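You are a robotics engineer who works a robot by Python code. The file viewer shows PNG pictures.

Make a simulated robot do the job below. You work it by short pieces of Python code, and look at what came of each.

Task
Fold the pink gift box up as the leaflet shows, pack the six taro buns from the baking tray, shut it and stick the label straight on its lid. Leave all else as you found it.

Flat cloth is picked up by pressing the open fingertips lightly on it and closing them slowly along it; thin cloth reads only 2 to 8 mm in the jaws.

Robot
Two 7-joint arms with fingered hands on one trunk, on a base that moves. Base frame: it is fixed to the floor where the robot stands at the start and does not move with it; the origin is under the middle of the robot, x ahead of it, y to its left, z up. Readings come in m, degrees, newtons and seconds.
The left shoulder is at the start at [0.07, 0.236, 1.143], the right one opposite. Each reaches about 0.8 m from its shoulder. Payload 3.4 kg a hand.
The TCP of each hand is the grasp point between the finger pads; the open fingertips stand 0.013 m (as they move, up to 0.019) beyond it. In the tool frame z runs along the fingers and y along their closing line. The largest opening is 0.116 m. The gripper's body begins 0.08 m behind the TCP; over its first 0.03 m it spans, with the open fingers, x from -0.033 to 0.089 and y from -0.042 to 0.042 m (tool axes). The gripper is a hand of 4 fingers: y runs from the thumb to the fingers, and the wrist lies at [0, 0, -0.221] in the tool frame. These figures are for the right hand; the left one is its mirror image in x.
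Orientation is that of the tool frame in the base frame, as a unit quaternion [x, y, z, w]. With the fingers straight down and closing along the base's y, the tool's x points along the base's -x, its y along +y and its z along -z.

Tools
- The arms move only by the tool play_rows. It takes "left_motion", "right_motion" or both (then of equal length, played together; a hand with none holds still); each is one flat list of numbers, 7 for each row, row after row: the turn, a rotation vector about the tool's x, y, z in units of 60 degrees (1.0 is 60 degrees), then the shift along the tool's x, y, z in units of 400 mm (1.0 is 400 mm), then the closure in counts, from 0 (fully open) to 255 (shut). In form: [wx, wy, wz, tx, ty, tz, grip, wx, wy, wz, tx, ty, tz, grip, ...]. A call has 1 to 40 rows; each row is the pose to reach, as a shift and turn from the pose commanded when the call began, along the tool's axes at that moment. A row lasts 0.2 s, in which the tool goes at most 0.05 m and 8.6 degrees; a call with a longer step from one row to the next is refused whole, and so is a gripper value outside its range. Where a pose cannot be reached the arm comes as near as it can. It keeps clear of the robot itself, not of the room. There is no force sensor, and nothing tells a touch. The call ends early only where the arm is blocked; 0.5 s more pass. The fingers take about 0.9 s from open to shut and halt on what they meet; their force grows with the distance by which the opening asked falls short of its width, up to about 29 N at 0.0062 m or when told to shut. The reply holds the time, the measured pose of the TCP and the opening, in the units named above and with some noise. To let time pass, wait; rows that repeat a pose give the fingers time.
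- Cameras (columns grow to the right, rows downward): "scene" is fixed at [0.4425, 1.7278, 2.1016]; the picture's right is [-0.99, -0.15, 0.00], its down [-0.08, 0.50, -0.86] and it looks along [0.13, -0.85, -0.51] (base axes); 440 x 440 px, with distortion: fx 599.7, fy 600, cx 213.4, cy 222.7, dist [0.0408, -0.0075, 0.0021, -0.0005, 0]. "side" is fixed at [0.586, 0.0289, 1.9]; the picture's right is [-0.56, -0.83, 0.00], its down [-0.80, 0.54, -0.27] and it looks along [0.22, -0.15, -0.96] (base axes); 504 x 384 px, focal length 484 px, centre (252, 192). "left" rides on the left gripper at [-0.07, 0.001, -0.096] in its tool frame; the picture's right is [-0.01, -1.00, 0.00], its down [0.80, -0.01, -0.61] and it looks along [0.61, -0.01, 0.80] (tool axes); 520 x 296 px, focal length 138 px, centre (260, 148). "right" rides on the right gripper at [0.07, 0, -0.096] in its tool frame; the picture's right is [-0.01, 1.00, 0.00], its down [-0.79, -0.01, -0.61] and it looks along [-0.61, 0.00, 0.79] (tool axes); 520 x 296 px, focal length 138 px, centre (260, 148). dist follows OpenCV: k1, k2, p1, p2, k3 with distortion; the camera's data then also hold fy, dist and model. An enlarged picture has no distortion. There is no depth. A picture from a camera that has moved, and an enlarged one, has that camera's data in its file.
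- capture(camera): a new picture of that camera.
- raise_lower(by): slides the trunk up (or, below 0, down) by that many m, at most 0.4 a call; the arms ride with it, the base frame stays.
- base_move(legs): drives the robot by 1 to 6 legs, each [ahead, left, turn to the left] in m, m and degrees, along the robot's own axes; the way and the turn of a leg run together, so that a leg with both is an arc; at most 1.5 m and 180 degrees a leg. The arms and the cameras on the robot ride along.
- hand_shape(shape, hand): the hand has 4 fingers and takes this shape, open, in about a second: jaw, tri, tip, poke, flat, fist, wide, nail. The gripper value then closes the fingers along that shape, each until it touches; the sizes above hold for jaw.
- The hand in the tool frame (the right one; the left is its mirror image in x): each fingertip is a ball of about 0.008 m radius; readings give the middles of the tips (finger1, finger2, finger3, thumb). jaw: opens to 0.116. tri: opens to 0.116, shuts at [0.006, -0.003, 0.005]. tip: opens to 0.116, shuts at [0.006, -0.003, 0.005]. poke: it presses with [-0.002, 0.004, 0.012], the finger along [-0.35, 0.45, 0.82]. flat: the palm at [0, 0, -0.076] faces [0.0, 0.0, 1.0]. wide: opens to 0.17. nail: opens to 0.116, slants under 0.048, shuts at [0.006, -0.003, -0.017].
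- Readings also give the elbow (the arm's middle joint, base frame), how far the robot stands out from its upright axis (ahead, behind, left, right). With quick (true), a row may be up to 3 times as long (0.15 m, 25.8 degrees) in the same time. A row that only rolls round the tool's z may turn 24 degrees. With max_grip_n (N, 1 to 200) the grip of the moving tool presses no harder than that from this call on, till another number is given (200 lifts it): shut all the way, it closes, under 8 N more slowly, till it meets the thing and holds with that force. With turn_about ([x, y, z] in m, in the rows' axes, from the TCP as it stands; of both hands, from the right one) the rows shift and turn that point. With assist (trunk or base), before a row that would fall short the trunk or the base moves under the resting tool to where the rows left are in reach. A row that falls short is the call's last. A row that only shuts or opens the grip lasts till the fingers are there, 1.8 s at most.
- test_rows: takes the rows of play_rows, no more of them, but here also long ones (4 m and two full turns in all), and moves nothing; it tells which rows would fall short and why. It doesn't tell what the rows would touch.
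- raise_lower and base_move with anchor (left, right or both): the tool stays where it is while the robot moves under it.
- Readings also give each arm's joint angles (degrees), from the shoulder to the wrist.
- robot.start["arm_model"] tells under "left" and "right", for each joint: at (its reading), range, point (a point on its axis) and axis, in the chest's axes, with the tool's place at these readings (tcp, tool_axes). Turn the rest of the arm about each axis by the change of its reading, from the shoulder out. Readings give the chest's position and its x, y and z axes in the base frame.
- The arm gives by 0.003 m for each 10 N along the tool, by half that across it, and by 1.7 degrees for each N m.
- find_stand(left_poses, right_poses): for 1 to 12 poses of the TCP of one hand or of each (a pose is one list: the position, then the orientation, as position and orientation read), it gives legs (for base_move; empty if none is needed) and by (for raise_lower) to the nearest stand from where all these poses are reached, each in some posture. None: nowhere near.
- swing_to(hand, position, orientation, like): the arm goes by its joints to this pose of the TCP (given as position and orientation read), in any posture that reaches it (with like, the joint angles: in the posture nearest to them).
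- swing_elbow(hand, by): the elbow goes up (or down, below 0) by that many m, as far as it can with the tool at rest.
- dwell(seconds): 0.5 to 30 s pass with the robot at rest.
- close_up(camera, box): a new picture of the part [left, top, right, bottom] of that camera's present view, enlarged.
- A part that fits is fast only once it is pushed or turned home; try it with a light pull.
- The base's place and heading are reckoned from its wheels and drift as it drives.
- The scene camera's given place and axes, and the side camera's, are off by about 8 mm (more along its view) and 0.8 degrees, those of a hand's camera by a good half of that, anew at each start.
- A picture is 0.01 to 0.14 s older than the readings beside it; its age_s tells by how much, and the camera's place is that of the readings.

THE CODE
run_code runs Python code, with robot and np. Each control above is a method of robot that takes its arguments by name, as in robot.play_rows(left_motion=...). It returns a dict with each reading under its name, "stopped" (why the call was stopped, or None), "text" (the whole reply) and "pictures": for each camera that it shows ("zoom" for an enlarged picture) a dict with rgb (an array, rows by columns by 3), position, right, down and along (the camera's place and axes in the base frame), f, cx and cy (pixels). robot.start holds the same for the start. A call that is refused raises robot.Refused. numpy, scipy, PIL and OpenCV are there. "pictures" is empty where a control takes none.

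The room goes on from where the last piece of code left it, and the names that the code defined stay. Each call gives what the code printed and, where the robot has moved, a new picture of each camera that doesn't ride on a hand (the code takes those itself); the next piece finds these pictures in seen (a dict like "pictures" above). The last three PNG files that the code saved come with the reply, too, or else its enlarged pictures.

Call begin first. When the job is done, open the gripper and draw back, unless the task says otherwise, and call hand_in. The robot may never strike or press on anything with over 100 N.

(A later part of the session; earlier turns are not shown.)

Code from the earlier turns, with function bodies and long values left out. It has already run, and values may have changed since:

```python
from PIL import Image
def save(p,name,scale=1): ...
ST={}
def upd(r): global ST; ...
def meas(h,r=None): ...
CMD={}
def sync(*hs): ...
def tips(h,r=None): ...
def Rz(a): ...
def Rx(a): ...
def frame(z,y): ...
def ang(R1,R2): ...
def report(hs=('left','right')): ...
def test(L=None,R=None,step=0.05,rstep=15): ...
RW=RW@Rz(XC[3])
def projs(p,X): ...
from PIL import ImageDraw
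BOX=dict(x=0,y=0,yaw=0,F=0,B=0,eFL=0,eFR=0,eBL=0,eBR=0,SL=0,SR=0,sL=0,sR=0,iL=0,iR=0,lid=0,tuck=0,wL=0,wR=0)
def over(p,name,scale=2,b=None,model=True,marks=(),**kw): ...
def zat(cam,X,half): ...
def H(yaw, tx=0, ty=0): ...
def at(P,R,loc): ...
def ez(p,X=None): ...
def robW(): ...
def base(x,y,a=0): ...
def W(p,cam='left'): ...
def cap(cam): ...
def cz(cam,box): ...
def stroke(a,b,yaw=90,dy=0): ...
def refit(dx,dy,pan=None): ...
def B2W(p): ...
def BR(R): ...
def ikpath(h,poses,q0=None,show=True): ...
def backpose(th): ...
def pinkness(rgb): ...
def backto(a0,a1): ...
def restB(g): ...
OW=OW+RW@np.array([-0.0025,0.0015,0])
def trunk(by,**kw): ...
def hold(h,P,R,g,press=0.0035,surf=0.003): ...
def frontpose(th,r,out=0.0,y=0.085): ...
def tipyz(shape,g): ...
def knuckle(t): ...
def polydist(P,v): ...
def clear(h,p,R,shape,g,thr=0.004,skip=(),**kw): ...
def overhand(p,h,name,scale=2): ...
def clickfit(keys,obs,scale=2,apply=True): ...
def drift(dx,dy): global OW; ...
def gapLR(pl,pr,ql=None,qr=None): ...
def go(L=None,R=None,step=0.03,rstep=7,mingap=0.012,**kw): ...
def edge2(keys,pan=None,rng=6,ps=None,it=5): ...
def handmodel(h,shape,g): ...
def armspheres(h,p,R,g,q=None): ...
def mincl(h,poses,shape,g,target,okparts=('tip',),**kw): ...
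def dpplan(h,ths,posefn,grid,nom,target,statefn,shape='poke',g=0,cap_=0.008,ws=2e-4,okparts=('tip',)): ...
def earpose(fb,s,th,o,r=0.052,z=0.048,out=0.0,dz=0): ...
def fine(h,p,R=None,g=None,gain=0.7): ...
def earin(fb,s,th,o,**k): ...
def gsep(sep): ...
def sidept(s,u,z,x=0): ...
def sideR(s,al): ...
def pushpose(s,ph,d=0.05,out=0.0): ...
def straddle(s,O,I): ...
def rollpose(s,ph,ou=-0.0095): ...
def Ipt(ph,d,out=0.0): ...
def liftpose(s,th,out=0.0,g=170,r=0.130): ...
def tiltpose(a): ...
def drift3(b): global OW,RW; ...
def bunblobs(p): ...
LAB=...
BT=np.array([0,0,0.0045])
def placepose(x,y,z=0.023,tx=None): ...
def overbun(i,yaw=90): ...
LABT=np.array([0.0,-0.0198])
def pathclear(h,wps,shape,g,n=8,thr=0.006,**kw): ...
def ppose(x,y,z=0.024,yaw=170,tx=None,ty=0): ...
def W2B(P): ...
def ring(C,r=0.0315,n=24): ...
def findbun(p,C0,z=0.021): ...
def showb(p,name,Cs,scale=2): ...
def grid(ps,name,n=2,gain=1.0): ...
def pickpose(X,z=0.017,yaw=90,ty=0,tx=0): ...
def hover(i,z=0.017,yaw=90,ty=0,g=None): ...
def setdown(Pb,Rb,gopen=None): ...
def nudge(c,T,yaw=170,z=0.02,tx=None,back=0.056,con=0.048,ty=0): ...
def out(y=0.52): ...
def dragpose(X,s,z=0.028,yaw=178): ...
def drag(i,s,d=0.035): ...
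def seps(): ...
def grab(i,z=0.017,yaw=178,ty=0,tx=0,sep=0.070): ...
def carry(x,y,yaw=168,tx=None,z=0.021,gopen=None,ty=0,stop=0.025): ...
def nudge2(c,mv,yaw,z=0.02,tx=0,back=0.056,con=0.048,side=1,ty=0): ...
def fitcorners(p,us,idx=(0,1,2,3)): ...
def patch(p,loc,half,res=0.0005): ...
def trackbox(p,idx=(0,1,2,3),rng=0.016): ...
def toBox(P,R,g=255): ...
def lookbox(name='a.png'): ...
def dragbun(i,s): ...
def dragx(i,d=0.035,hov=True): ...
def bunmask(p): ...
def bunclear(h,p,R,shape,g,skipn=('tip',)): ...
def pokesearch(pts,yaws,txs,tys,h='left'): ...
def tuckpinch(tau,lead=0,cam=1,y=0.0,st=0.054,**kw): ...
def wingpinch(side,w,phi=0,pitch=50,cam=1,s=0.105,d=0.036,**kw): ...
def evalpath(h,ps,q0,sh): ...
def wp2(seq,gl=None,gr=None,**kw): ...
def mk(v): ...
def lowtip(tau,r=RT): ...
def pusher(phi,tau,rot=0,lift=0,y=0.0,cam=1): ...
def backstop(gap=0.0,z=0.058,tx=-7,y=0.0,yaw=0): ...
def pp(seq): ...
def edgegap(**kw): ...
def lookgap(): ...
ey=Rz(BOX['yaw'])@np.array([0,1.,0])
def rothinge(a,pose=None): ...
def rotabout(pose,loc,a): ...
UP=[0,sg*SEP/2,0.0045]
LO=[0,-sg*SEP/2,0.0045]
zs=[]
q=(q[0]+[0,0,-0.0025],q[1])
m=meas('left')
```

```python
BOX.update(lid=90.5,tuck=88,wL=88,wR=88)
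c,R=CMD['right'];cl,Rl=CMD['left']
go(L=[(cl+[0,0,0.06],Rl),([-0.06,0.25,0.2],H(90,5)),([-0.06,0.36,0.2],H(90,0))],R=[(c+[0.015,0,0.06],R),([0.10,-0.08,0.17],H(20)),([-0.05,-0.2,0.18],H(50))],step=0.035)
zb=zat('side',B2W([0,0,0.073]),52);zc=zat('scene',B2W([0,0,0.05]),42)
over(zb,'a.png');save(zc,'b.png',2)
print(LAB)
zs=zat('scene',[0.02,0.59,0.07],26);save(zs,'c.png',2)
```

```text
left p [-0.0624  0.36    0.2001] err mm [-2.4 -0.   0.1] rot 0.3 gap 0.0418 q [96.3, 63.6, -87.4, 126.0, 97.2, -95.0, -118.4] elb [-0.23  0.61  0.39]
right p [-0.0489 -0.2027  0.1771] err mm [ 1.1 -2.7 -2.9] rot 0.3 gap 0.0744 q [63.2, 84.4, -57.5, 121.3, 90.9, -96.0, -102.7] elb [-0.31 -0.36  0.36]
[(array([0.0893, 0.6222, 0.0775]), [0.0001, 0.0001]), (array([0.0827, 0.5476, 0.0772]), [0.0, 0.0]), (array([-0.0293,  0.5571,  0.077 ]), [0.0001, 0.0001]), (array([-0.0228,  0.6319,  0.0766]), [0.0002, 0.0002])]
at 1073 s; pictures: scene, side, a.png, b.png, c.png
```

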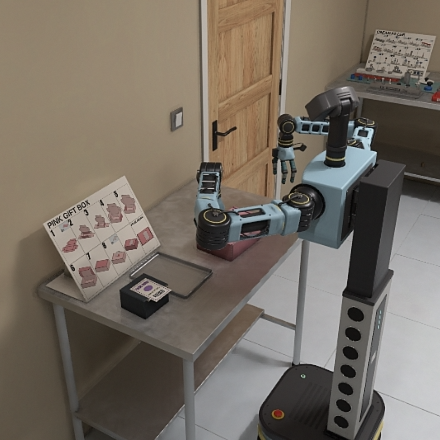

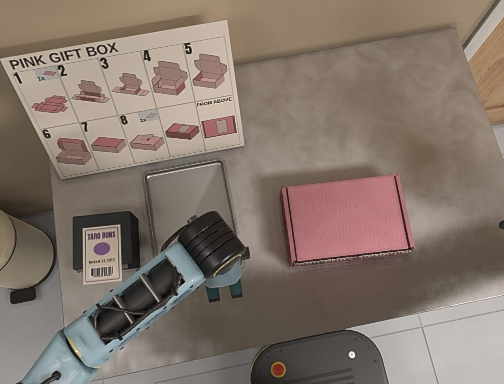

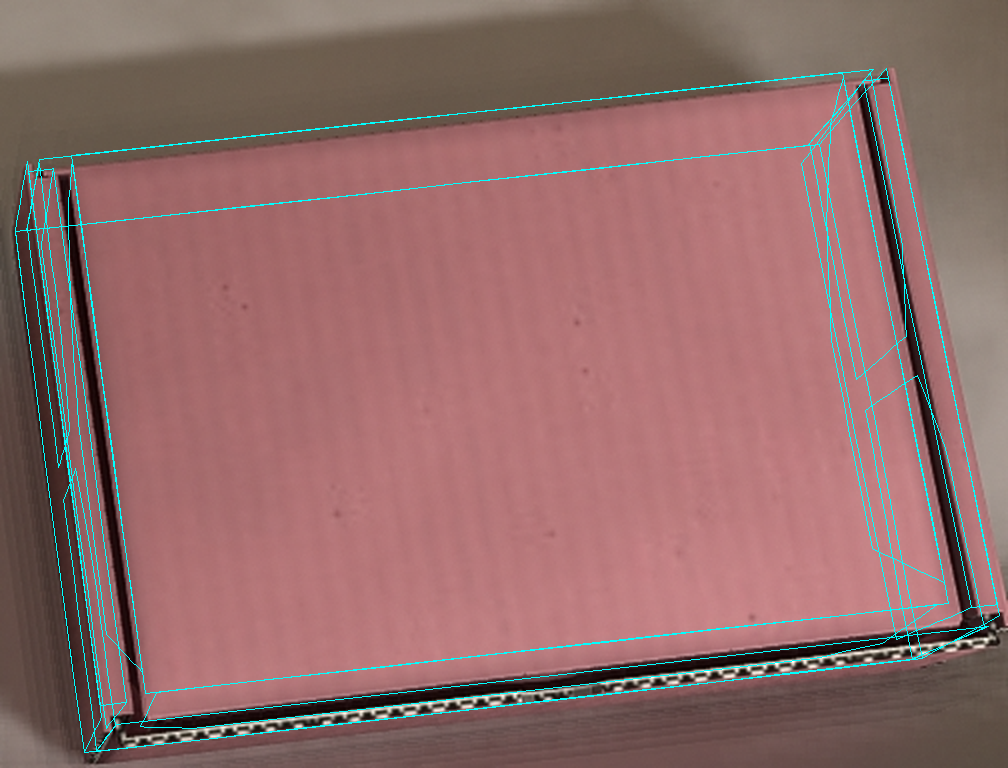

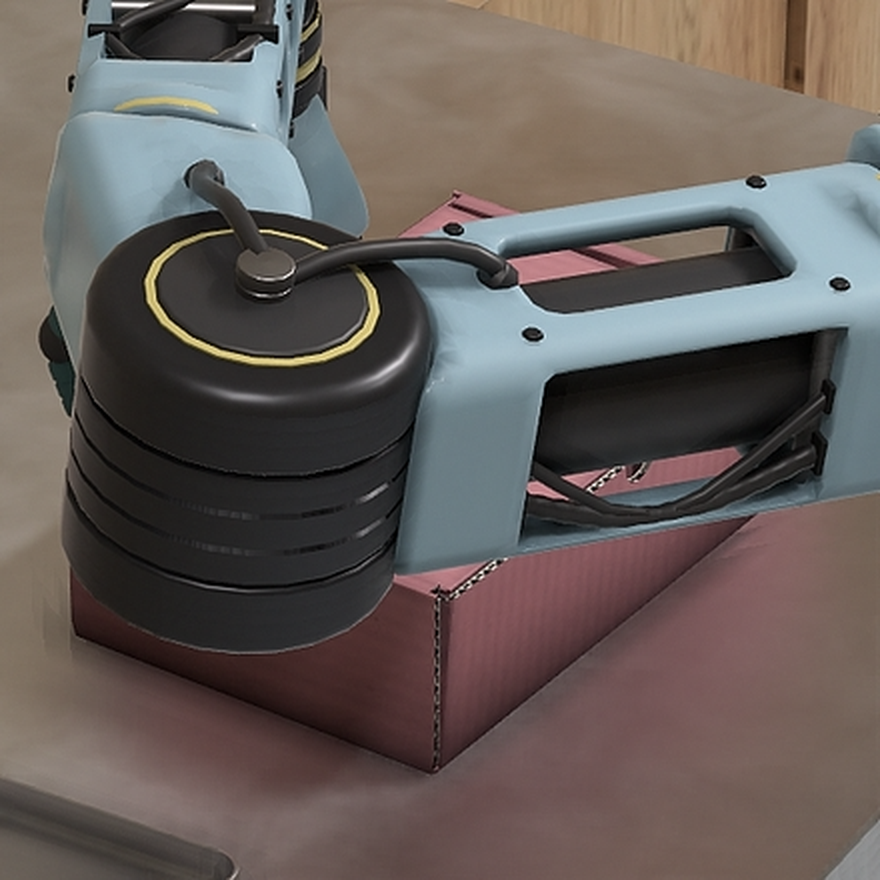

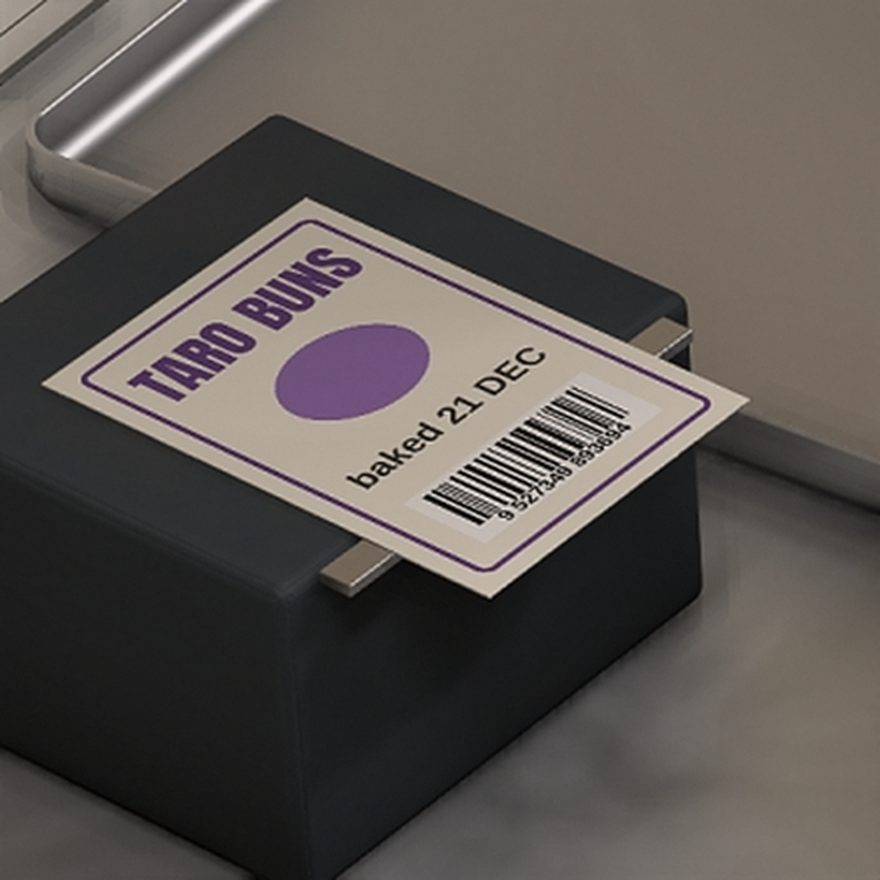

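```python
LC=np.array([l[0] for l in LAB]);Lc=LC.mean(0);Lu=(LC[0]+LC[1]-LC[2]-LC[3]);Lu[2]=0;Lu/=np.linalg.norm(Lu);print(Lc,Lu,np.degrees(np.arctan2(Lu[1],Lu[0])))
DEP=0.011
def flatpinch(X,u,pitch=0,cam=1):
    a=np.radians(pitch);zd=np.array(u)*np.cos(a)-np.array([0,0,1.])*np.sin(a);R=frame(zd,[0,0,cam*1.]);return at(np.array(X),R,BT),R
XP=Lc-Lu*(0.056-DEP)
ex=Rz(BOX['yaw'])@np.array([1.,0,0])
for cam in (1,-1):
    print('cam',cam,'camera side',(flatpinch(XP,Lu,0,cam)[1]@[-1,0,0]).round(2))
    for sh in ([0,0,0],[-0.05,0,-0.05],[-0.05,0.1,-0.1],[-0.08,-0.1,-0.05],[-0.05,-0.15,0]):
        o=[]
        for nm,ps in (('pick',[flatpinch(XP-Lu*0.05,Lu,0,cam),flatpinch(XP,Lu,0,cam)]),('place',[flatpinch(B2W([-0.04,-0.02,0.13]),ex,15,cam),flatpinch(B2W([-0.04,-0.02,0.107]),ex,19,cam),flatpinch(B2W([-0.075,-0.02,0.10]),ex,19,cam)])):
            best=None
            for q0 in ([60,70,-90,120,0,-80,0],[60,70,-90,120,0,-80,120],[60,70,-90,120,0,-80,-120],[60,40,-90,120,40,-90,-60],[60,80,-90,110,-90,-40,0]):
                e,m,qs=evalpath('left',ps,q0,np.array(sh))
                if best is None or (round(e,1),-m)<best[0]: best=((round(e,1),-m),qs[1].round(0))
            o.append((nm,best[0][0],round(-best[0][1]),best[1].tolist()))
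        print(sh,o)
```

```text
[0.03   0.5897 0.0771] [ 0.9964 -0.0851  0.    ] -4.882487241708812
cam 1 camera side [-0.09 -1.    0.  ]
[0, 0, 0] [('pick', np.float64(0.0), 28, [52.0, 91.0, -116.0, 104.0, 90.0, 64.0, -12.0]), ('place', np.float64(0.0), 29, [9.0, 6.0, -72.0, 113.0, -54.0, -79.0, 64.0])]
[-0.05, 0, -0.05] [('pick', np.float64(0.0), 26, [68.0, 95.0, -118.0, 108.0, 92.0, 50.0, -13.0]), ('place', np.float64(0.0), 26, [19.0, 3.0, -67.0, 113.0, -43.0, -82.0, 58.0])]
[-0.05, 0.1, -0.1] [('pick', np.float64(0.0), 9, [47.0, 95.0, -93.0, 129.0, -68.0, -51.0, 140.0]), ('place', np.float64(0.0), 9, [45.0, -14.0, -80.0, 94.0, -27.0, -96.0, 70.0])]
[-0.08, -0.1, -0.05] [('pick', np.float64(0.0), 37, [60.0, 89.0, -108.0, 84.0, 78.0, 49.0, 12.0]), ('place', np.float64(0.0), 13, [67.0, 31.0, -100.0, 126.0, -9.0, -90.0, 96.0])]
[-0.05, -0.15, 0] [('pick', np.float64(0.0), 45, [41.0, 81.0, -99.0, 65.0, 75.0, 62.0, 22.0]), ('place', np.float64(0.0), 10, [59.0, 41.0, -105.0, 130.0, -22.0, -86.0, 100.0])]
cam -1 camera side [0.09 1.   0.  ]
[0, 0, 0] [('pick', np.float64(0.0), 37, [39.0, 91.0, -104.0, 104.0, -90.0, -64.0, -12.0]), ('place', np.float64(0.0), 12, [41.0, 9.0, -95.0, 113.0, -31.0, -99.0, -94.0])]
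[-0.05, 0, -0.05] [('pick', np.float64(0.0), 31, [51.0, 94.0, -103.0, 108.0, -87.0, -51.0, -13.0]), ('place', np.float64(0.0), 13, [51.0, 9.0, -90.0, 113.0, -20.0, -98.0, -97.0])]
[-0.05, 0.1, -0.1] [('pick', np.float64(0.0), 9, [53.0, 95.0, -99.0, 129.0, -68.0, -50.0, -40.0]), ('place', np.float64(0.0), 10, [57.0, -12.0, -87.0, 94.0, -15.0, -100.0, -99.0])]
[-0.08, -0.1, -0.05] [('pick', np.float64(0.0), 51, [41.0, 89.0, -89.0, 84.0, -102.0, -49.0, 12.0]), ('place', np.float64(0.0), 13, [84.0, 26.0, -114.0, 126.0, -1.0, -92.0, -70.0])]
[-0.05, -0.15, 0] [('pick', np.float64(0.0), 40, [45.0, 81.0, -105.0, 65.0, -104.0, -62.0, 22.0]), ('place', np.float64(0.0), 10, [73.0, 37.0, -118.0, 130.0, -17.0, -90.0, -70.0])]
at 1073 s; pictures: none, as the robot has not moved
```

```python
CAM=-1;go_=gsep(0.04)
P0,R0=flatpinch(XP,Lu,0,CAM)
w=[([-0.05,0.58,0.20],flatpinch(XP,Lu,80,CAM)[1],go_),([-0.06,0.62,0.17],flatpinch(XP,Lu,45,CAM)[1]),([-0.08,0.61,0.12],flatpinch(XP,Lu,15,CAM)[1]),(P0-Lu*0.06+[0,0,0.01],R0)]
_=ikpath('left',[a[:2] for a in w]+[(P0,R0)])
r=test(L=w,step=0.03,rstep=7)
```

```text
[  96.   96.  -88.  116.   91.  -88. -166.] 0.0 0.0 elb [-0.38  0.66  0.37]
[  37.  130.  -69.  131.   90.   -8. -170.] 0.001 2.9 elb [-0.46  0.61  0.5 ]
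[  87.  129. -130.  123.   54.   21. -170.] 0.0 0.0 elb [-0.53  0.6   0.36]
[  94.  121. -145.  111.   52.   40. -170.] 0.005 8.0 elb [-0.5   0.62  0.34]
[  89.   98. -145.  101.   68.   51. -170.] 0.005 12.0 elb [-0.4   0.65  0.35]
left hand would fall short: row 11, 12, 13, 14, 15, 16, 21 (row 11: joint 7 at its end (1 is at the shoulder); short by 0.005 m and 3.0 degrees; another posture of the arm reaches the last pose; with assist the robot looks for a place from which the rows are in reach)
left fingertips at the last pose, as now bent (base frame): [[0.807, 0.256, 0.917], [0.789, 0.223, 0.916], [0.788, 0.223, 0.976], [0.806, 0.255, 0.976]]
at 1073 s; pictures: scene, side
```

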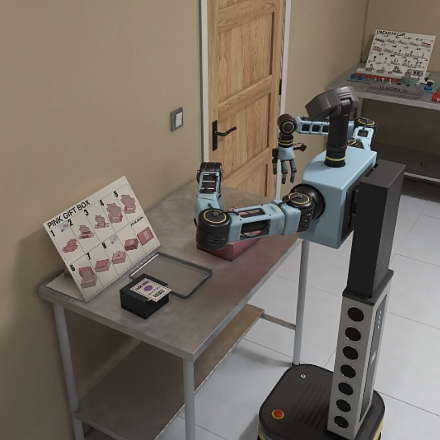

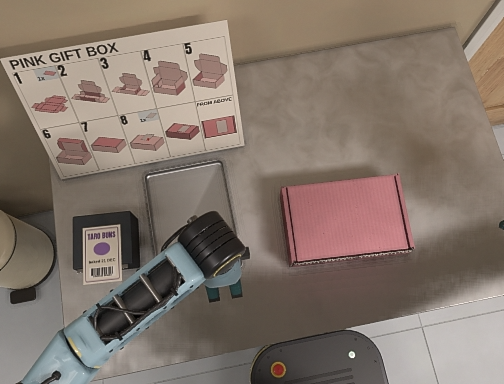

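```python
Rp=lambda a:flatpinch(XP,Lu,a,CAM)[1]
w=[([-0.05,0.16,0.19],Rp(70),go_),([-0.05,0.12,0.175],Rp(40)),([-0.04,0.13,0.165],Rp(8)),([-0.03,0.3,0.145],Rp(0)),([-0.035,0.45,0.145],Rp(0)),([-0.07,0.6,0.145],Rp(0)),(P0-Lu*0.06+[0,0,0.005],R0)]
print(pathclear('left',w,'jaw',go_,thr=0.015))
_=ikpath('left',[a[:2] for a in w]+[(P0,R0)])
r=test(L=w,step=0.04,rstep=8)
```

```text
{}
[ 96.  24. -90. 122.  76. -90. -88.] 0.0 0.0 elb [-0.12  0.47  0.4 ]
[  95.   10. -105.  130.   40.  -99.  -64.] 0.0 0.0 elb [-0.1   0.41  0.39]
[ 105.  -14. -134.  126.   24. -113.  -31.] 0.0 0.0 elb [-0.12  0.3   0.42]
[  83.   41. -145.  137.  -44. -106.  -57.] 0.0 0.0 elb [-0.17  0.55  0.32]
[  79.   93. -140.  135.  -75.  -64.  -46.] 0.0 0.0 elb [-0.38  0.65  0.35]
[  66.  113. -124.  119. -103.  -53.   -8.] 0.0 0.0 elb [-0.47  0.64  0.39]
[  63.   99. -134.  109.  -97.  -68.  -11.] 0.0 0.0 elb [-0.41  0.65  0.36]
[  66.   91. -131.  104.  -90.  -64.  -12.] 0.0 0.0 elb [-0.37  0.65  0.35]
every row is in reach
left fingertips at the last pose, as now bent (base frame): [[0.807, 0.256, 0.912], [0.789, 0.223, 0.911], [0.788, 0.223, 0.971], [0.806, 0.255, 0.971]]
at 1073 s; pictures: scene, side
```

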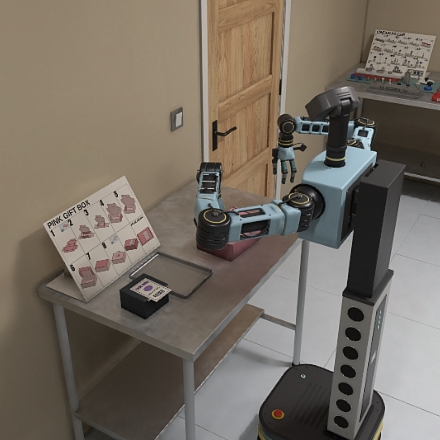

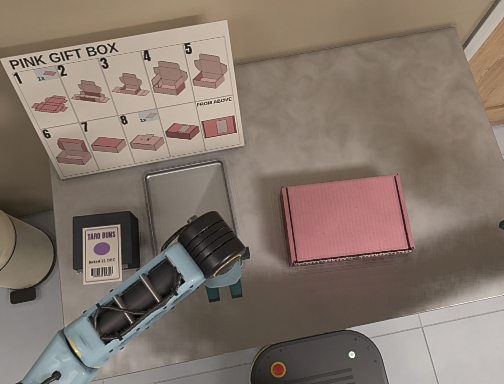

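```python
go(L=w,step=0.035,rstep=7,max_grip_n=10)
fine('left',P0-Lu*0.035,R0);upd(robot.dwell(seconds=0.5));report(['left']);print(tips('left'))
def overl(p,name,C,extra=(),scale=2):
    im=Image.fromarray(p['rgb']).resize((p['rgb'].shape[1]*scale,p['rgb'].shape[0]*scale),Image.LANCZOS);d=ImageDraw.Draw(im)
    for Q,col in ([(C,(0,255,255))] if C is not None else []):
        u=projs(p,np.array(Q))*scale
        for i in range(len(u)): d.line([tuple(u[i-1]),tuple(u[i])],fill=col,width=1)
    for X in extra: u=projs(p,np.array([X]))[0]*scale;d.ellipse([u[0]-3,u[1]-3,u[0]+3,u[1]+3],outline=(255,255,0))
    im.save(name)
overl(cz('left',[170,60,350,200]),'a.png',LC,tips('left'))
overl(zat('scene',XP,26),'b.png',LC,tips('left'));overl(zat('side',XP,40),'c.png',LC,tips('left'))
```

```text
left p [-0.0814  0.6013  0.0831] err mm [-2.3  2.3  1. ] rot 0.4 gap 0.0232 q [54.3, 98.1, -126.1, 108.5, -96.9, -70.2, -10.5] elb [-0.4   0.65  0.37]
left p [-0.0531  0.5964  0.0785] err mm [ 1.1 -0.5  1.4] rot 0.3 gap 0.0232 q [55.4, 94.5, -124.0, 106.8, -93.6, -67.5, -11.6] elb [-0.38  0.65  0.36]
[[-0.0464  0.6141  0.0579]
 [-0.0498  0.5757  0.0581]
 [-0.0497  0.5773  0.0987]
 [-0.0467  0.6144  0.0985]]
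at 1083 s; pictures: scene, side, a.png, b.png, c.png
```

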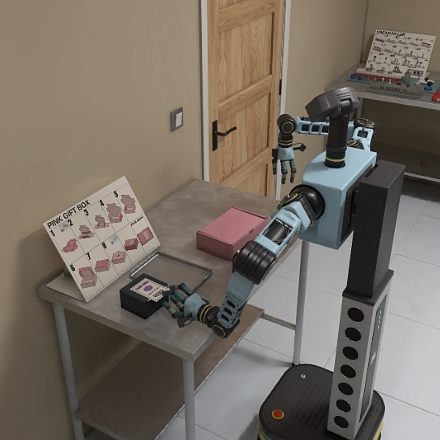

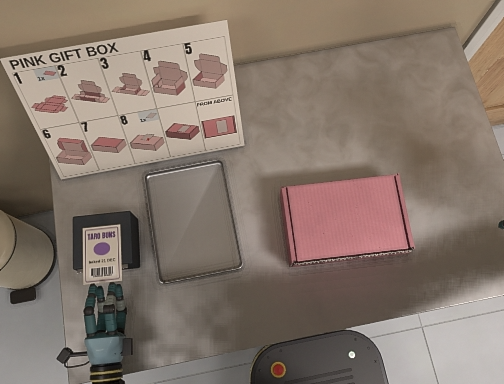

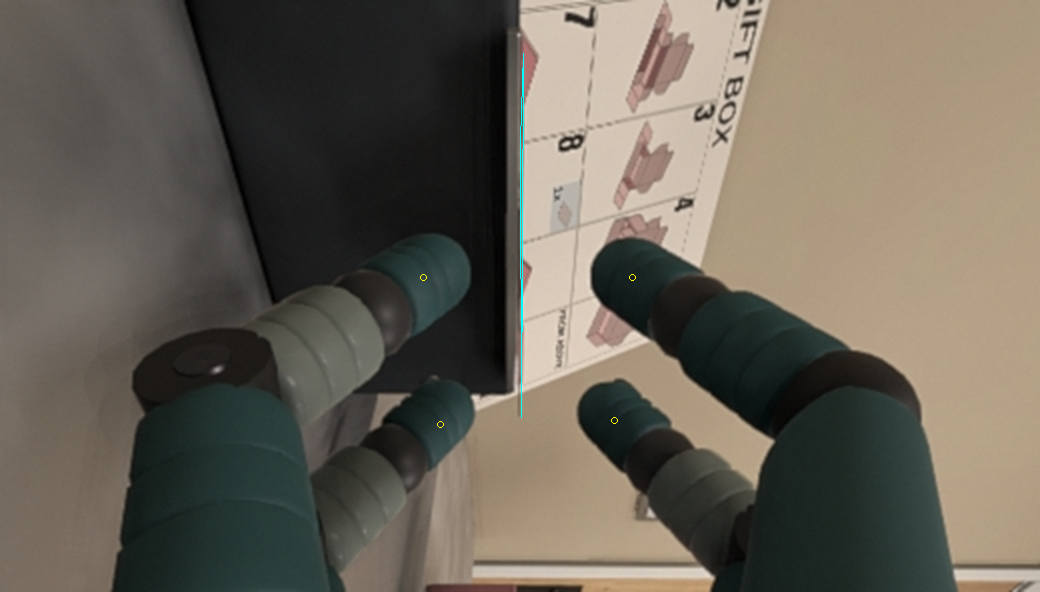

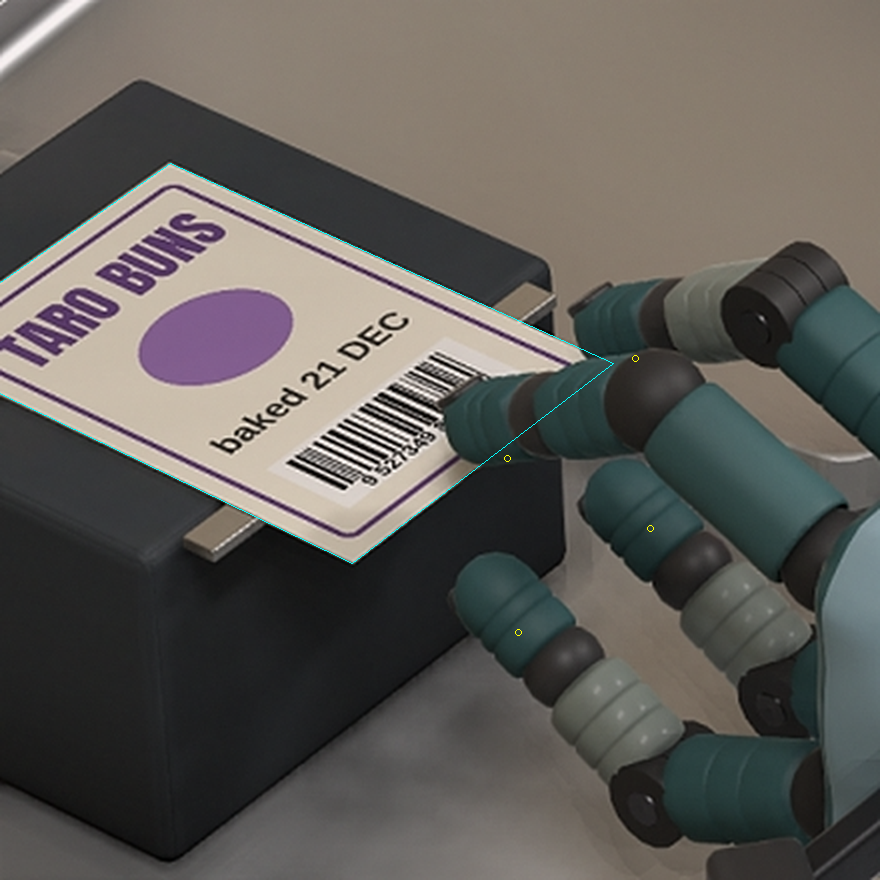

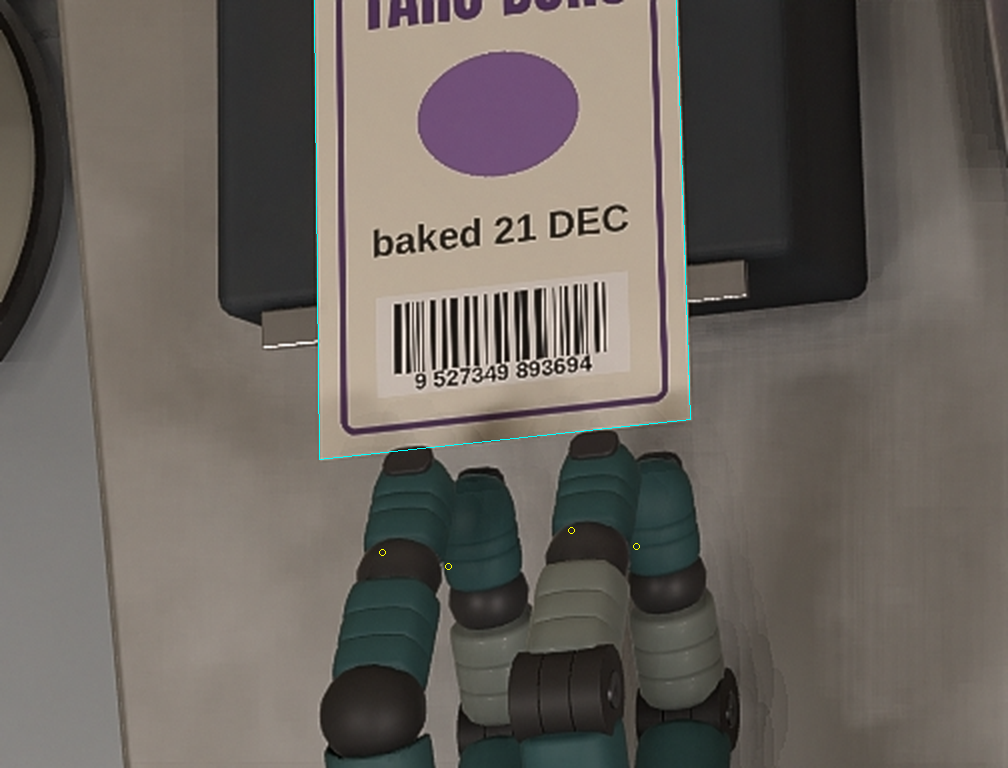

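```python
def fixframe(p0,t,d):
    global OW,RW
    p0=np.array([p0[0],p0[1],0.]);t=np.array([t[0],t[1],0.]);OW=OW+RW@(p0-Rz(-d)@(p0+t));RW=RW@Rz(-d);sync()
Lv=np.array([-Lu[1],Lu[0],0])
fixframe(tips('left').mean(0),Lu*0.012-Lv*0.0057,-1.0)
go(L=[(P0-Lu*0.022,R0)],step=0.006);upd(robot.dwell(seconds=0.5));print(tips('left'))
overl(cz('left',[170,60,350,200]),'a.png',LC,tips('left'))
overl(zat('scene',XP,26),'b.png',LC,tips('left'));overl(zat('side',XP,40),'c.png',LC,tips('left'))
```

```text
left p [-0.0417  0.5946  0.075 ] err mm [-0.4 -1.2 -2.1] rot 0.3 gap 0.0232 q [55.2, 94.5, -124.1, 106.4, -92.8, -67.6, -11.9] elb [-0.37  0.65  0.36]
[[-0.0351  0.6122  0.0546]
 [-0.0385  0.5739  0.0545]
 [-0.0382  0.5751  0.0951]
 [-0.0352  0.6122  0.0952]]
at 1084 s; pictures: scene, side, a.png, b.png, c.png
```

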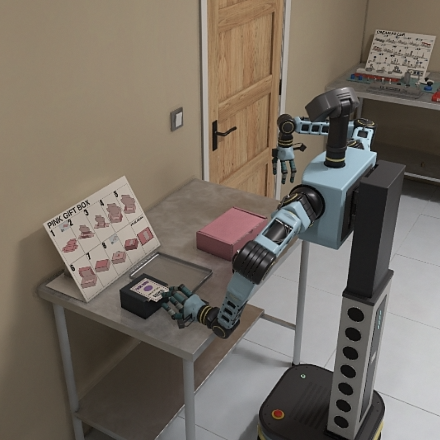

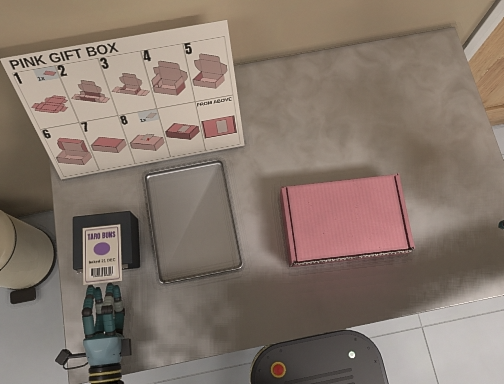

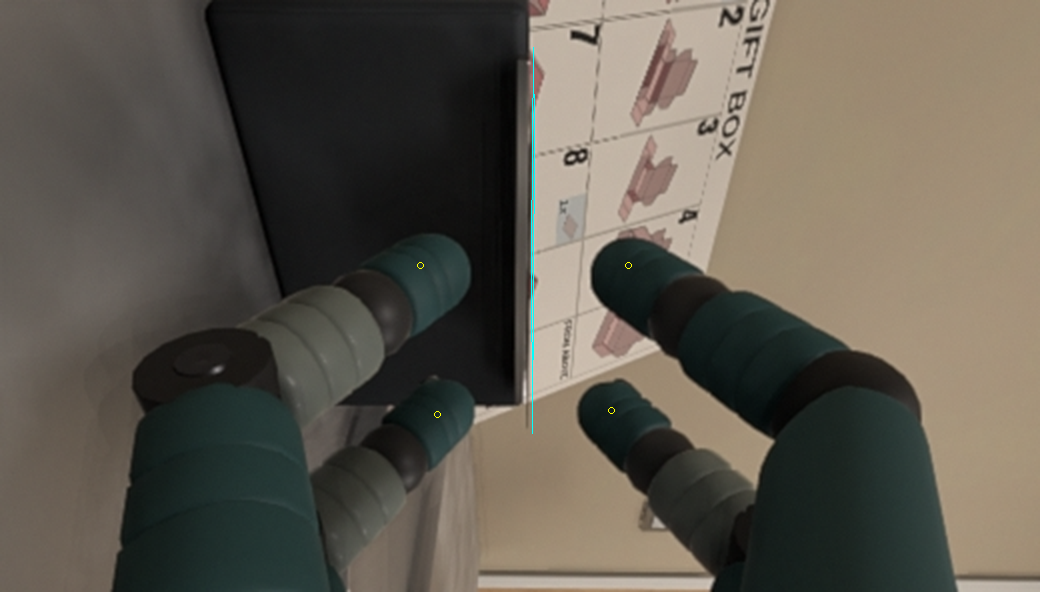

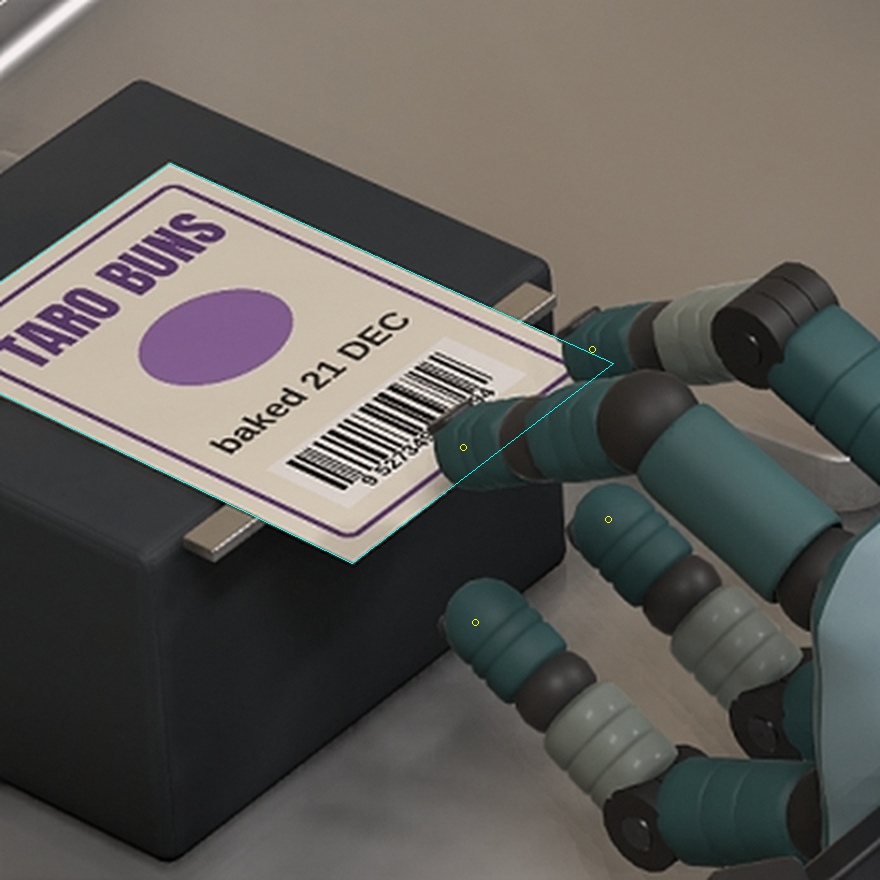

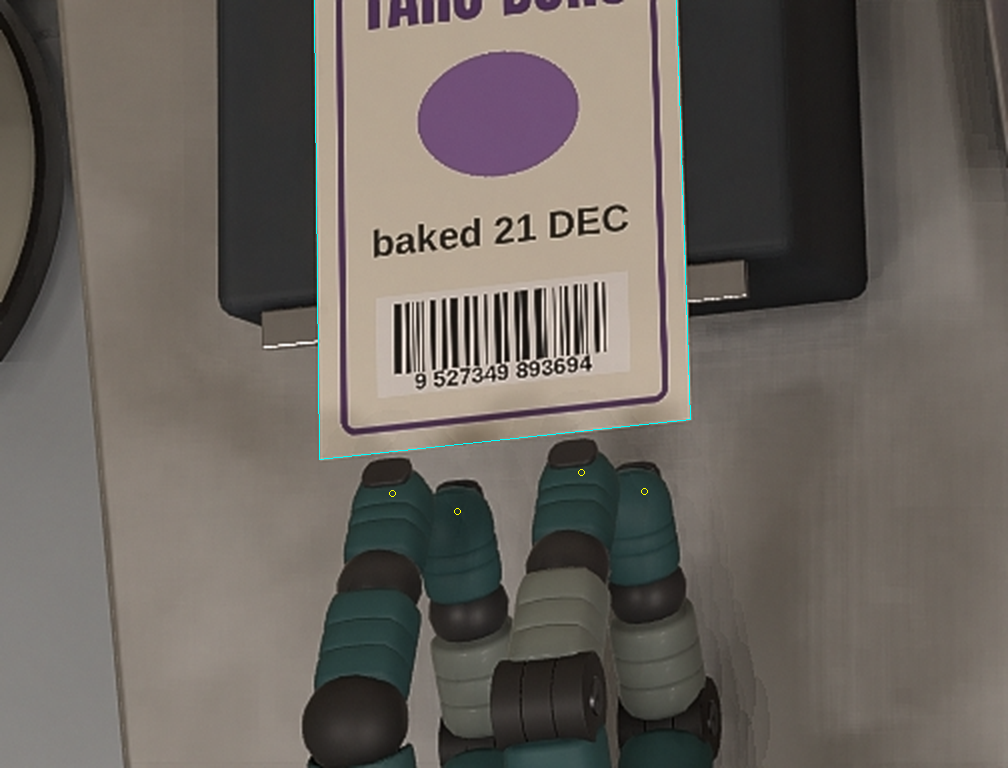

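```python
go(L=[(P0,R0)],step=0.005,quiet=True)
za=zat('side',XP,40)
go(L=[(None,None,255)],max_grip_n=10);upd(robot.dwell(seconds=0.5));print(tips('left'))
overl(za,'a.png',LC,tips('left'));overl(zat('scene',XP+[0.02,0,0],30),'b.png',LC);save(cz('left',[170,20,350,200]),'c.png',2)
```

```text
left p [-0.0206  0.5925  0.0759] err mm [-1.3 -1.4 -1.2] rot 0.2 gap 0.0 q [56.0, 92.1, -122.3, 104.7, -90.7, -65.4, -12.2] elb [-0.36  0.65  0.35]
[[-0.0143  0.6114  0.0716]
 [-0.0186  0.5727  0.0711]
 [-0.0173  0.5732  0.0827]
 [-0.013   0.61    0.0824]]
at 1088 s; pictures: scene, side, a.png, b.png, c.png
```

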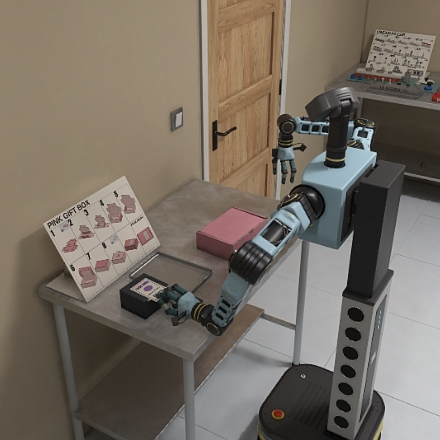

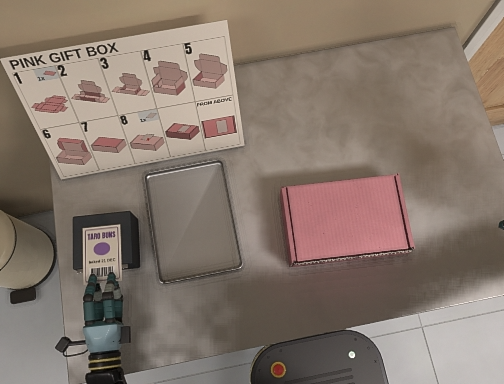

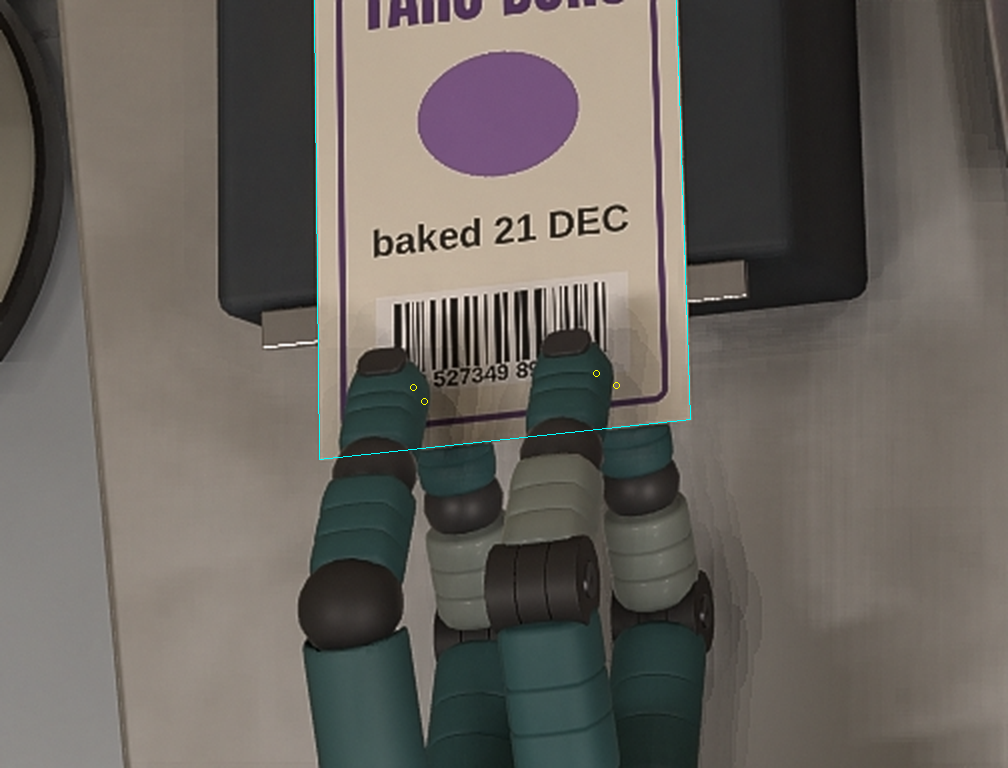

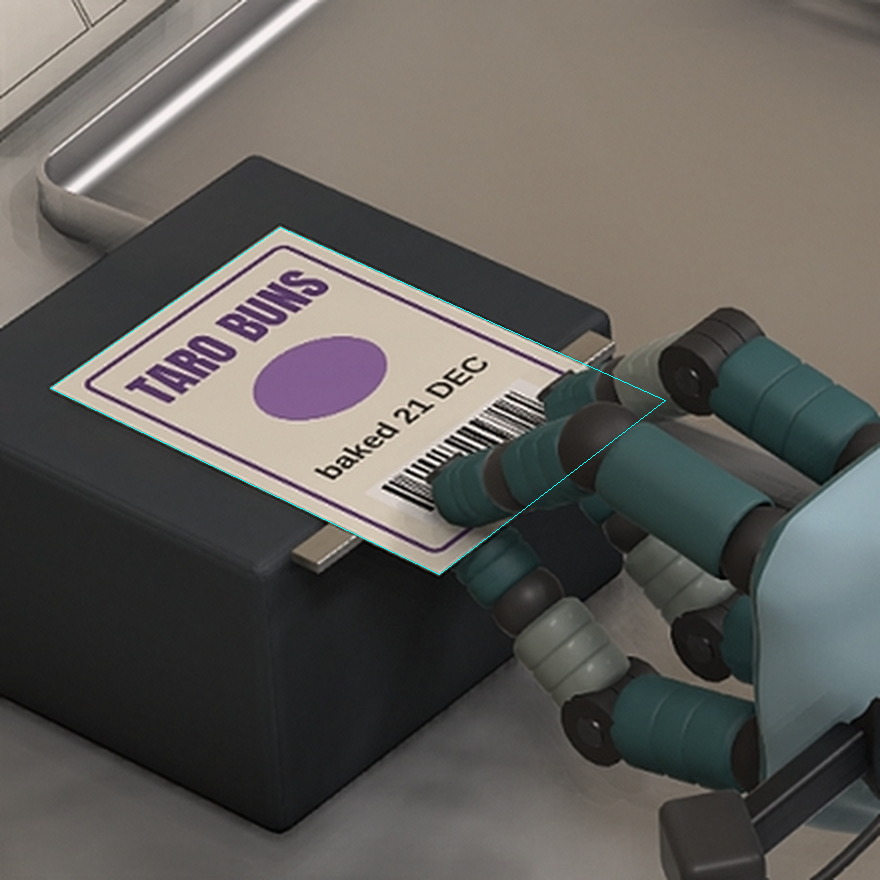

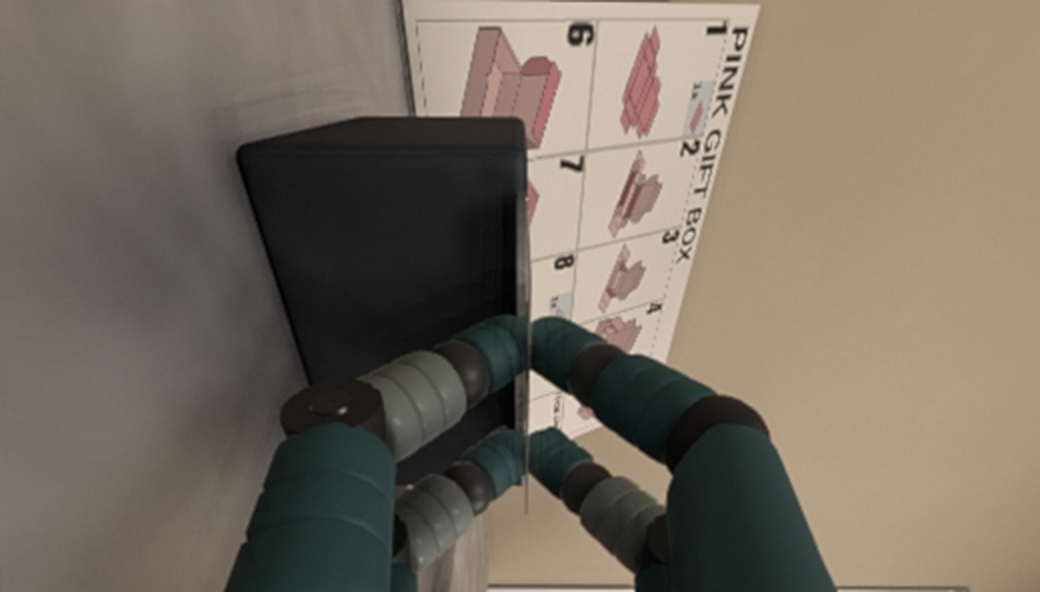

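```python
zs=[]
for d,h_ in ((0.006,0.004),(0.02,0.015)):
    go(L=[(P0-Lu*d+[0,0,h_],R0)],step=0.003);zs.append(zat('scene',XP+[0.03,0,0],30))
grid(zs,'a.png',gain=1.3);save(cz('left',[170,20,350,200]),'b.png',2);overl(zat('side',Lc,45),'c.png',LC)
```

```text
left p [-0.0272  0.5943  0.08  ] err mm [-1.8 -0.1 -1.1] rot 0.3 gap 0.0 q [55.7, 93.9, -122.2, 106.1, -91.7, -65.2, -12.1] elb [-0.37  0.65  0.36]
left p [-0.0397  0.596   0.0898] err mm [-0.4  0.4 -2.3] rot 0.3 gap 0.0 q [55.1, 97.5, -121.8, 108.9, -93.6, -64.9, -11.8] elb [-0.39  0.65  0.37]
at 1091 s; pictures: scene, side, a.png, b.png, c.png
```

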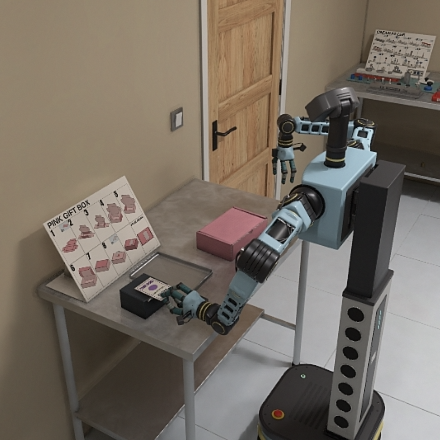

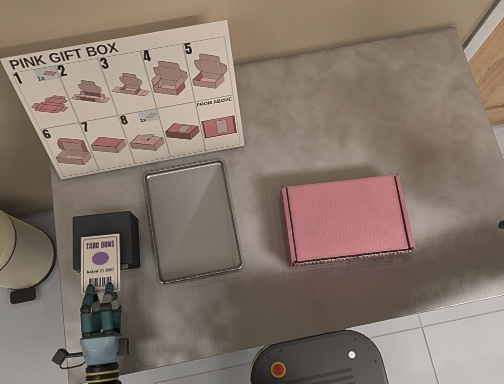

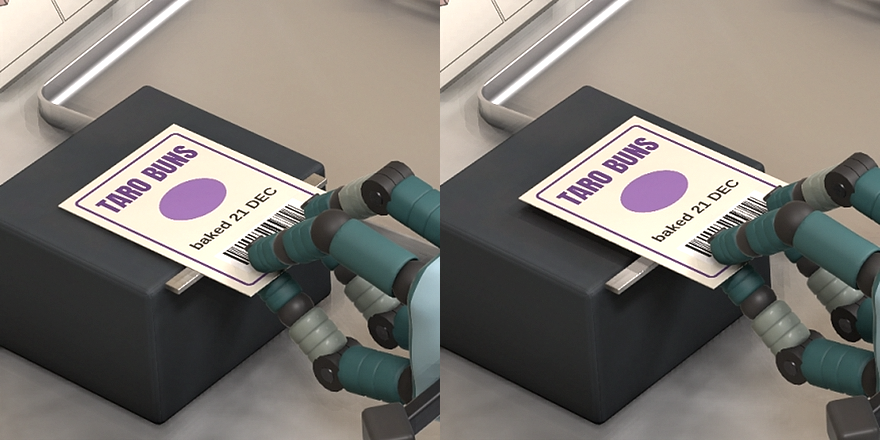

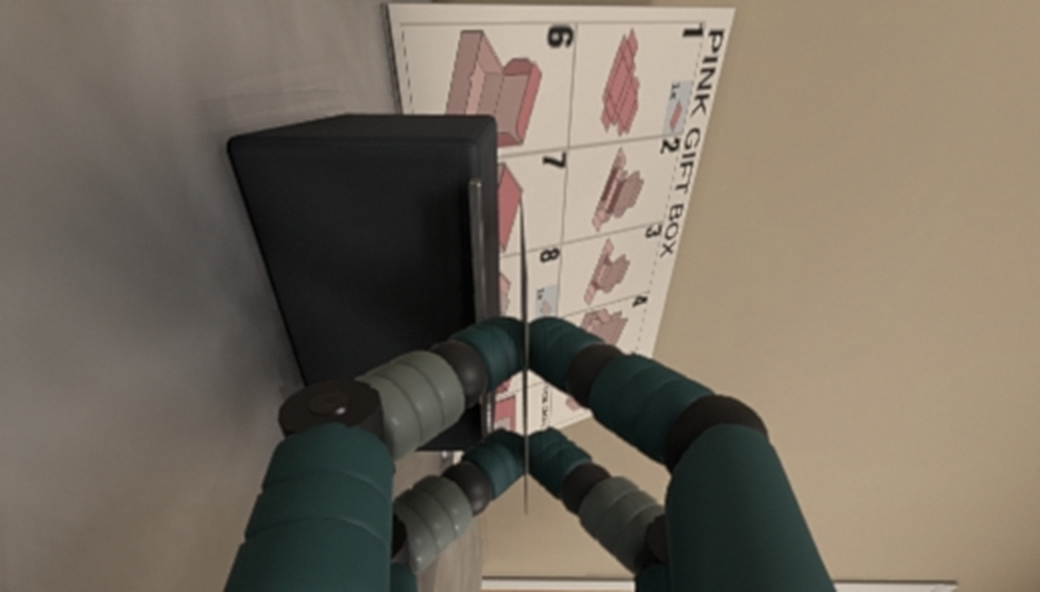

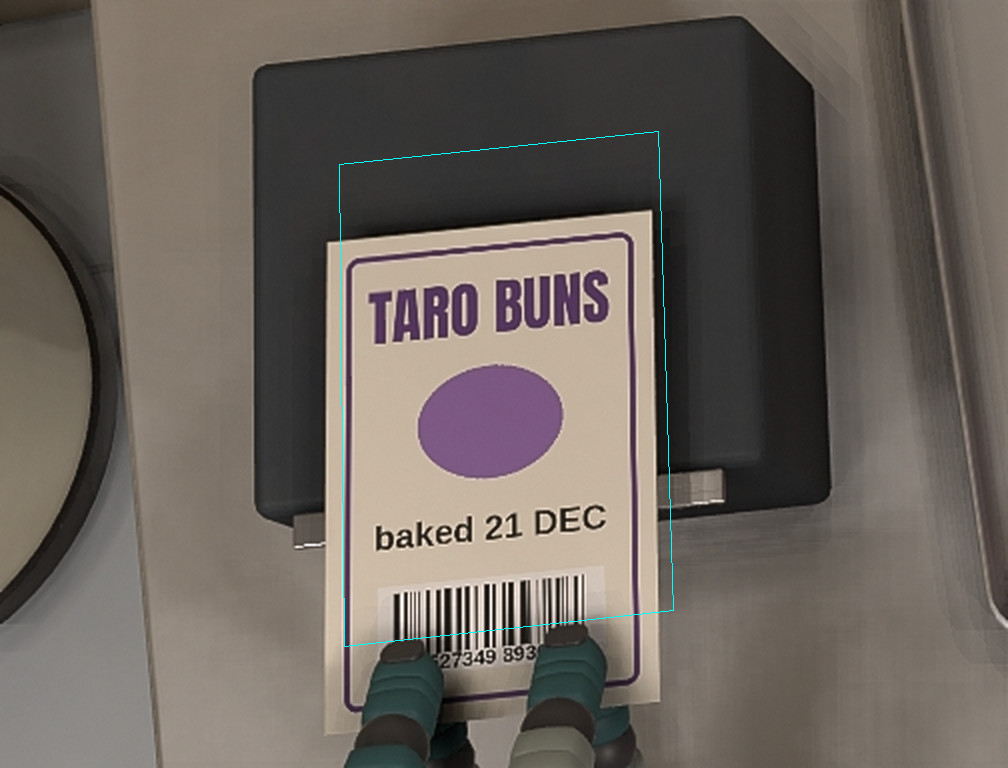

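```python
import inspect
print(BOX, LABT, DEP, CAM, ex, ey, Lu, Lv)
report()
```

```text
{'x': 0.013, 'y': 0.0972, 'yaw': -4.7, 'F': np.float64(88.05089393507438), 'B': np.float64(89.92933284277997), 'eFL': 90, 'eFR': 90, 'eBL': 90, 'eBR': 90, 'SL': 90, 'SR': 90, 'sL': 90, 'sR': 90, 'iL': 90, 'iR': 90, 'lid': 90.5, 'tuck': 88, 'wL': 88, 'wR': 88} [ 0.     -0.0198] 0.011 -1 [ 0.9966 -0.0819  0.    ] [0.0819 0.9966 0.    ] [ 0.9964 -0.0851  0.    ] [0.0851 0.9964 0.    ]
left p [-0.0397  0.596   0.0898] err mm [-0.4  0.4 -2.3] rot 0.3 gap 0.0 q [55.1, 97.5, -121.8, 108.9, -93.6, -64.9, -11.8] elb [-0.39  0.65  0.37]
right p [-0.0533 -0.2083  0.1764] err mm [-1.4 -0.1 -0.4] rot 0.0 gap 0.0744 q [63.4, 84.0, -57.3, 121.0, 91.0, -96.6, -102.6] elb [-0.31 -0.36  0.36]
at 1091 s; pictures: none, as the robot has not moved
```

```python
p=cap('side');save(p,'a.png',2)
pl=cap('left');save(pl,'b.png',2)
ps=zat('scene',B2W([0,0.15,0.07]),90);save(ps,'c.png',2)
print(BT)
```

```text
[0.     0.     0.0045]
at 1091 s; pictures: a.png, b.png, c.png
```

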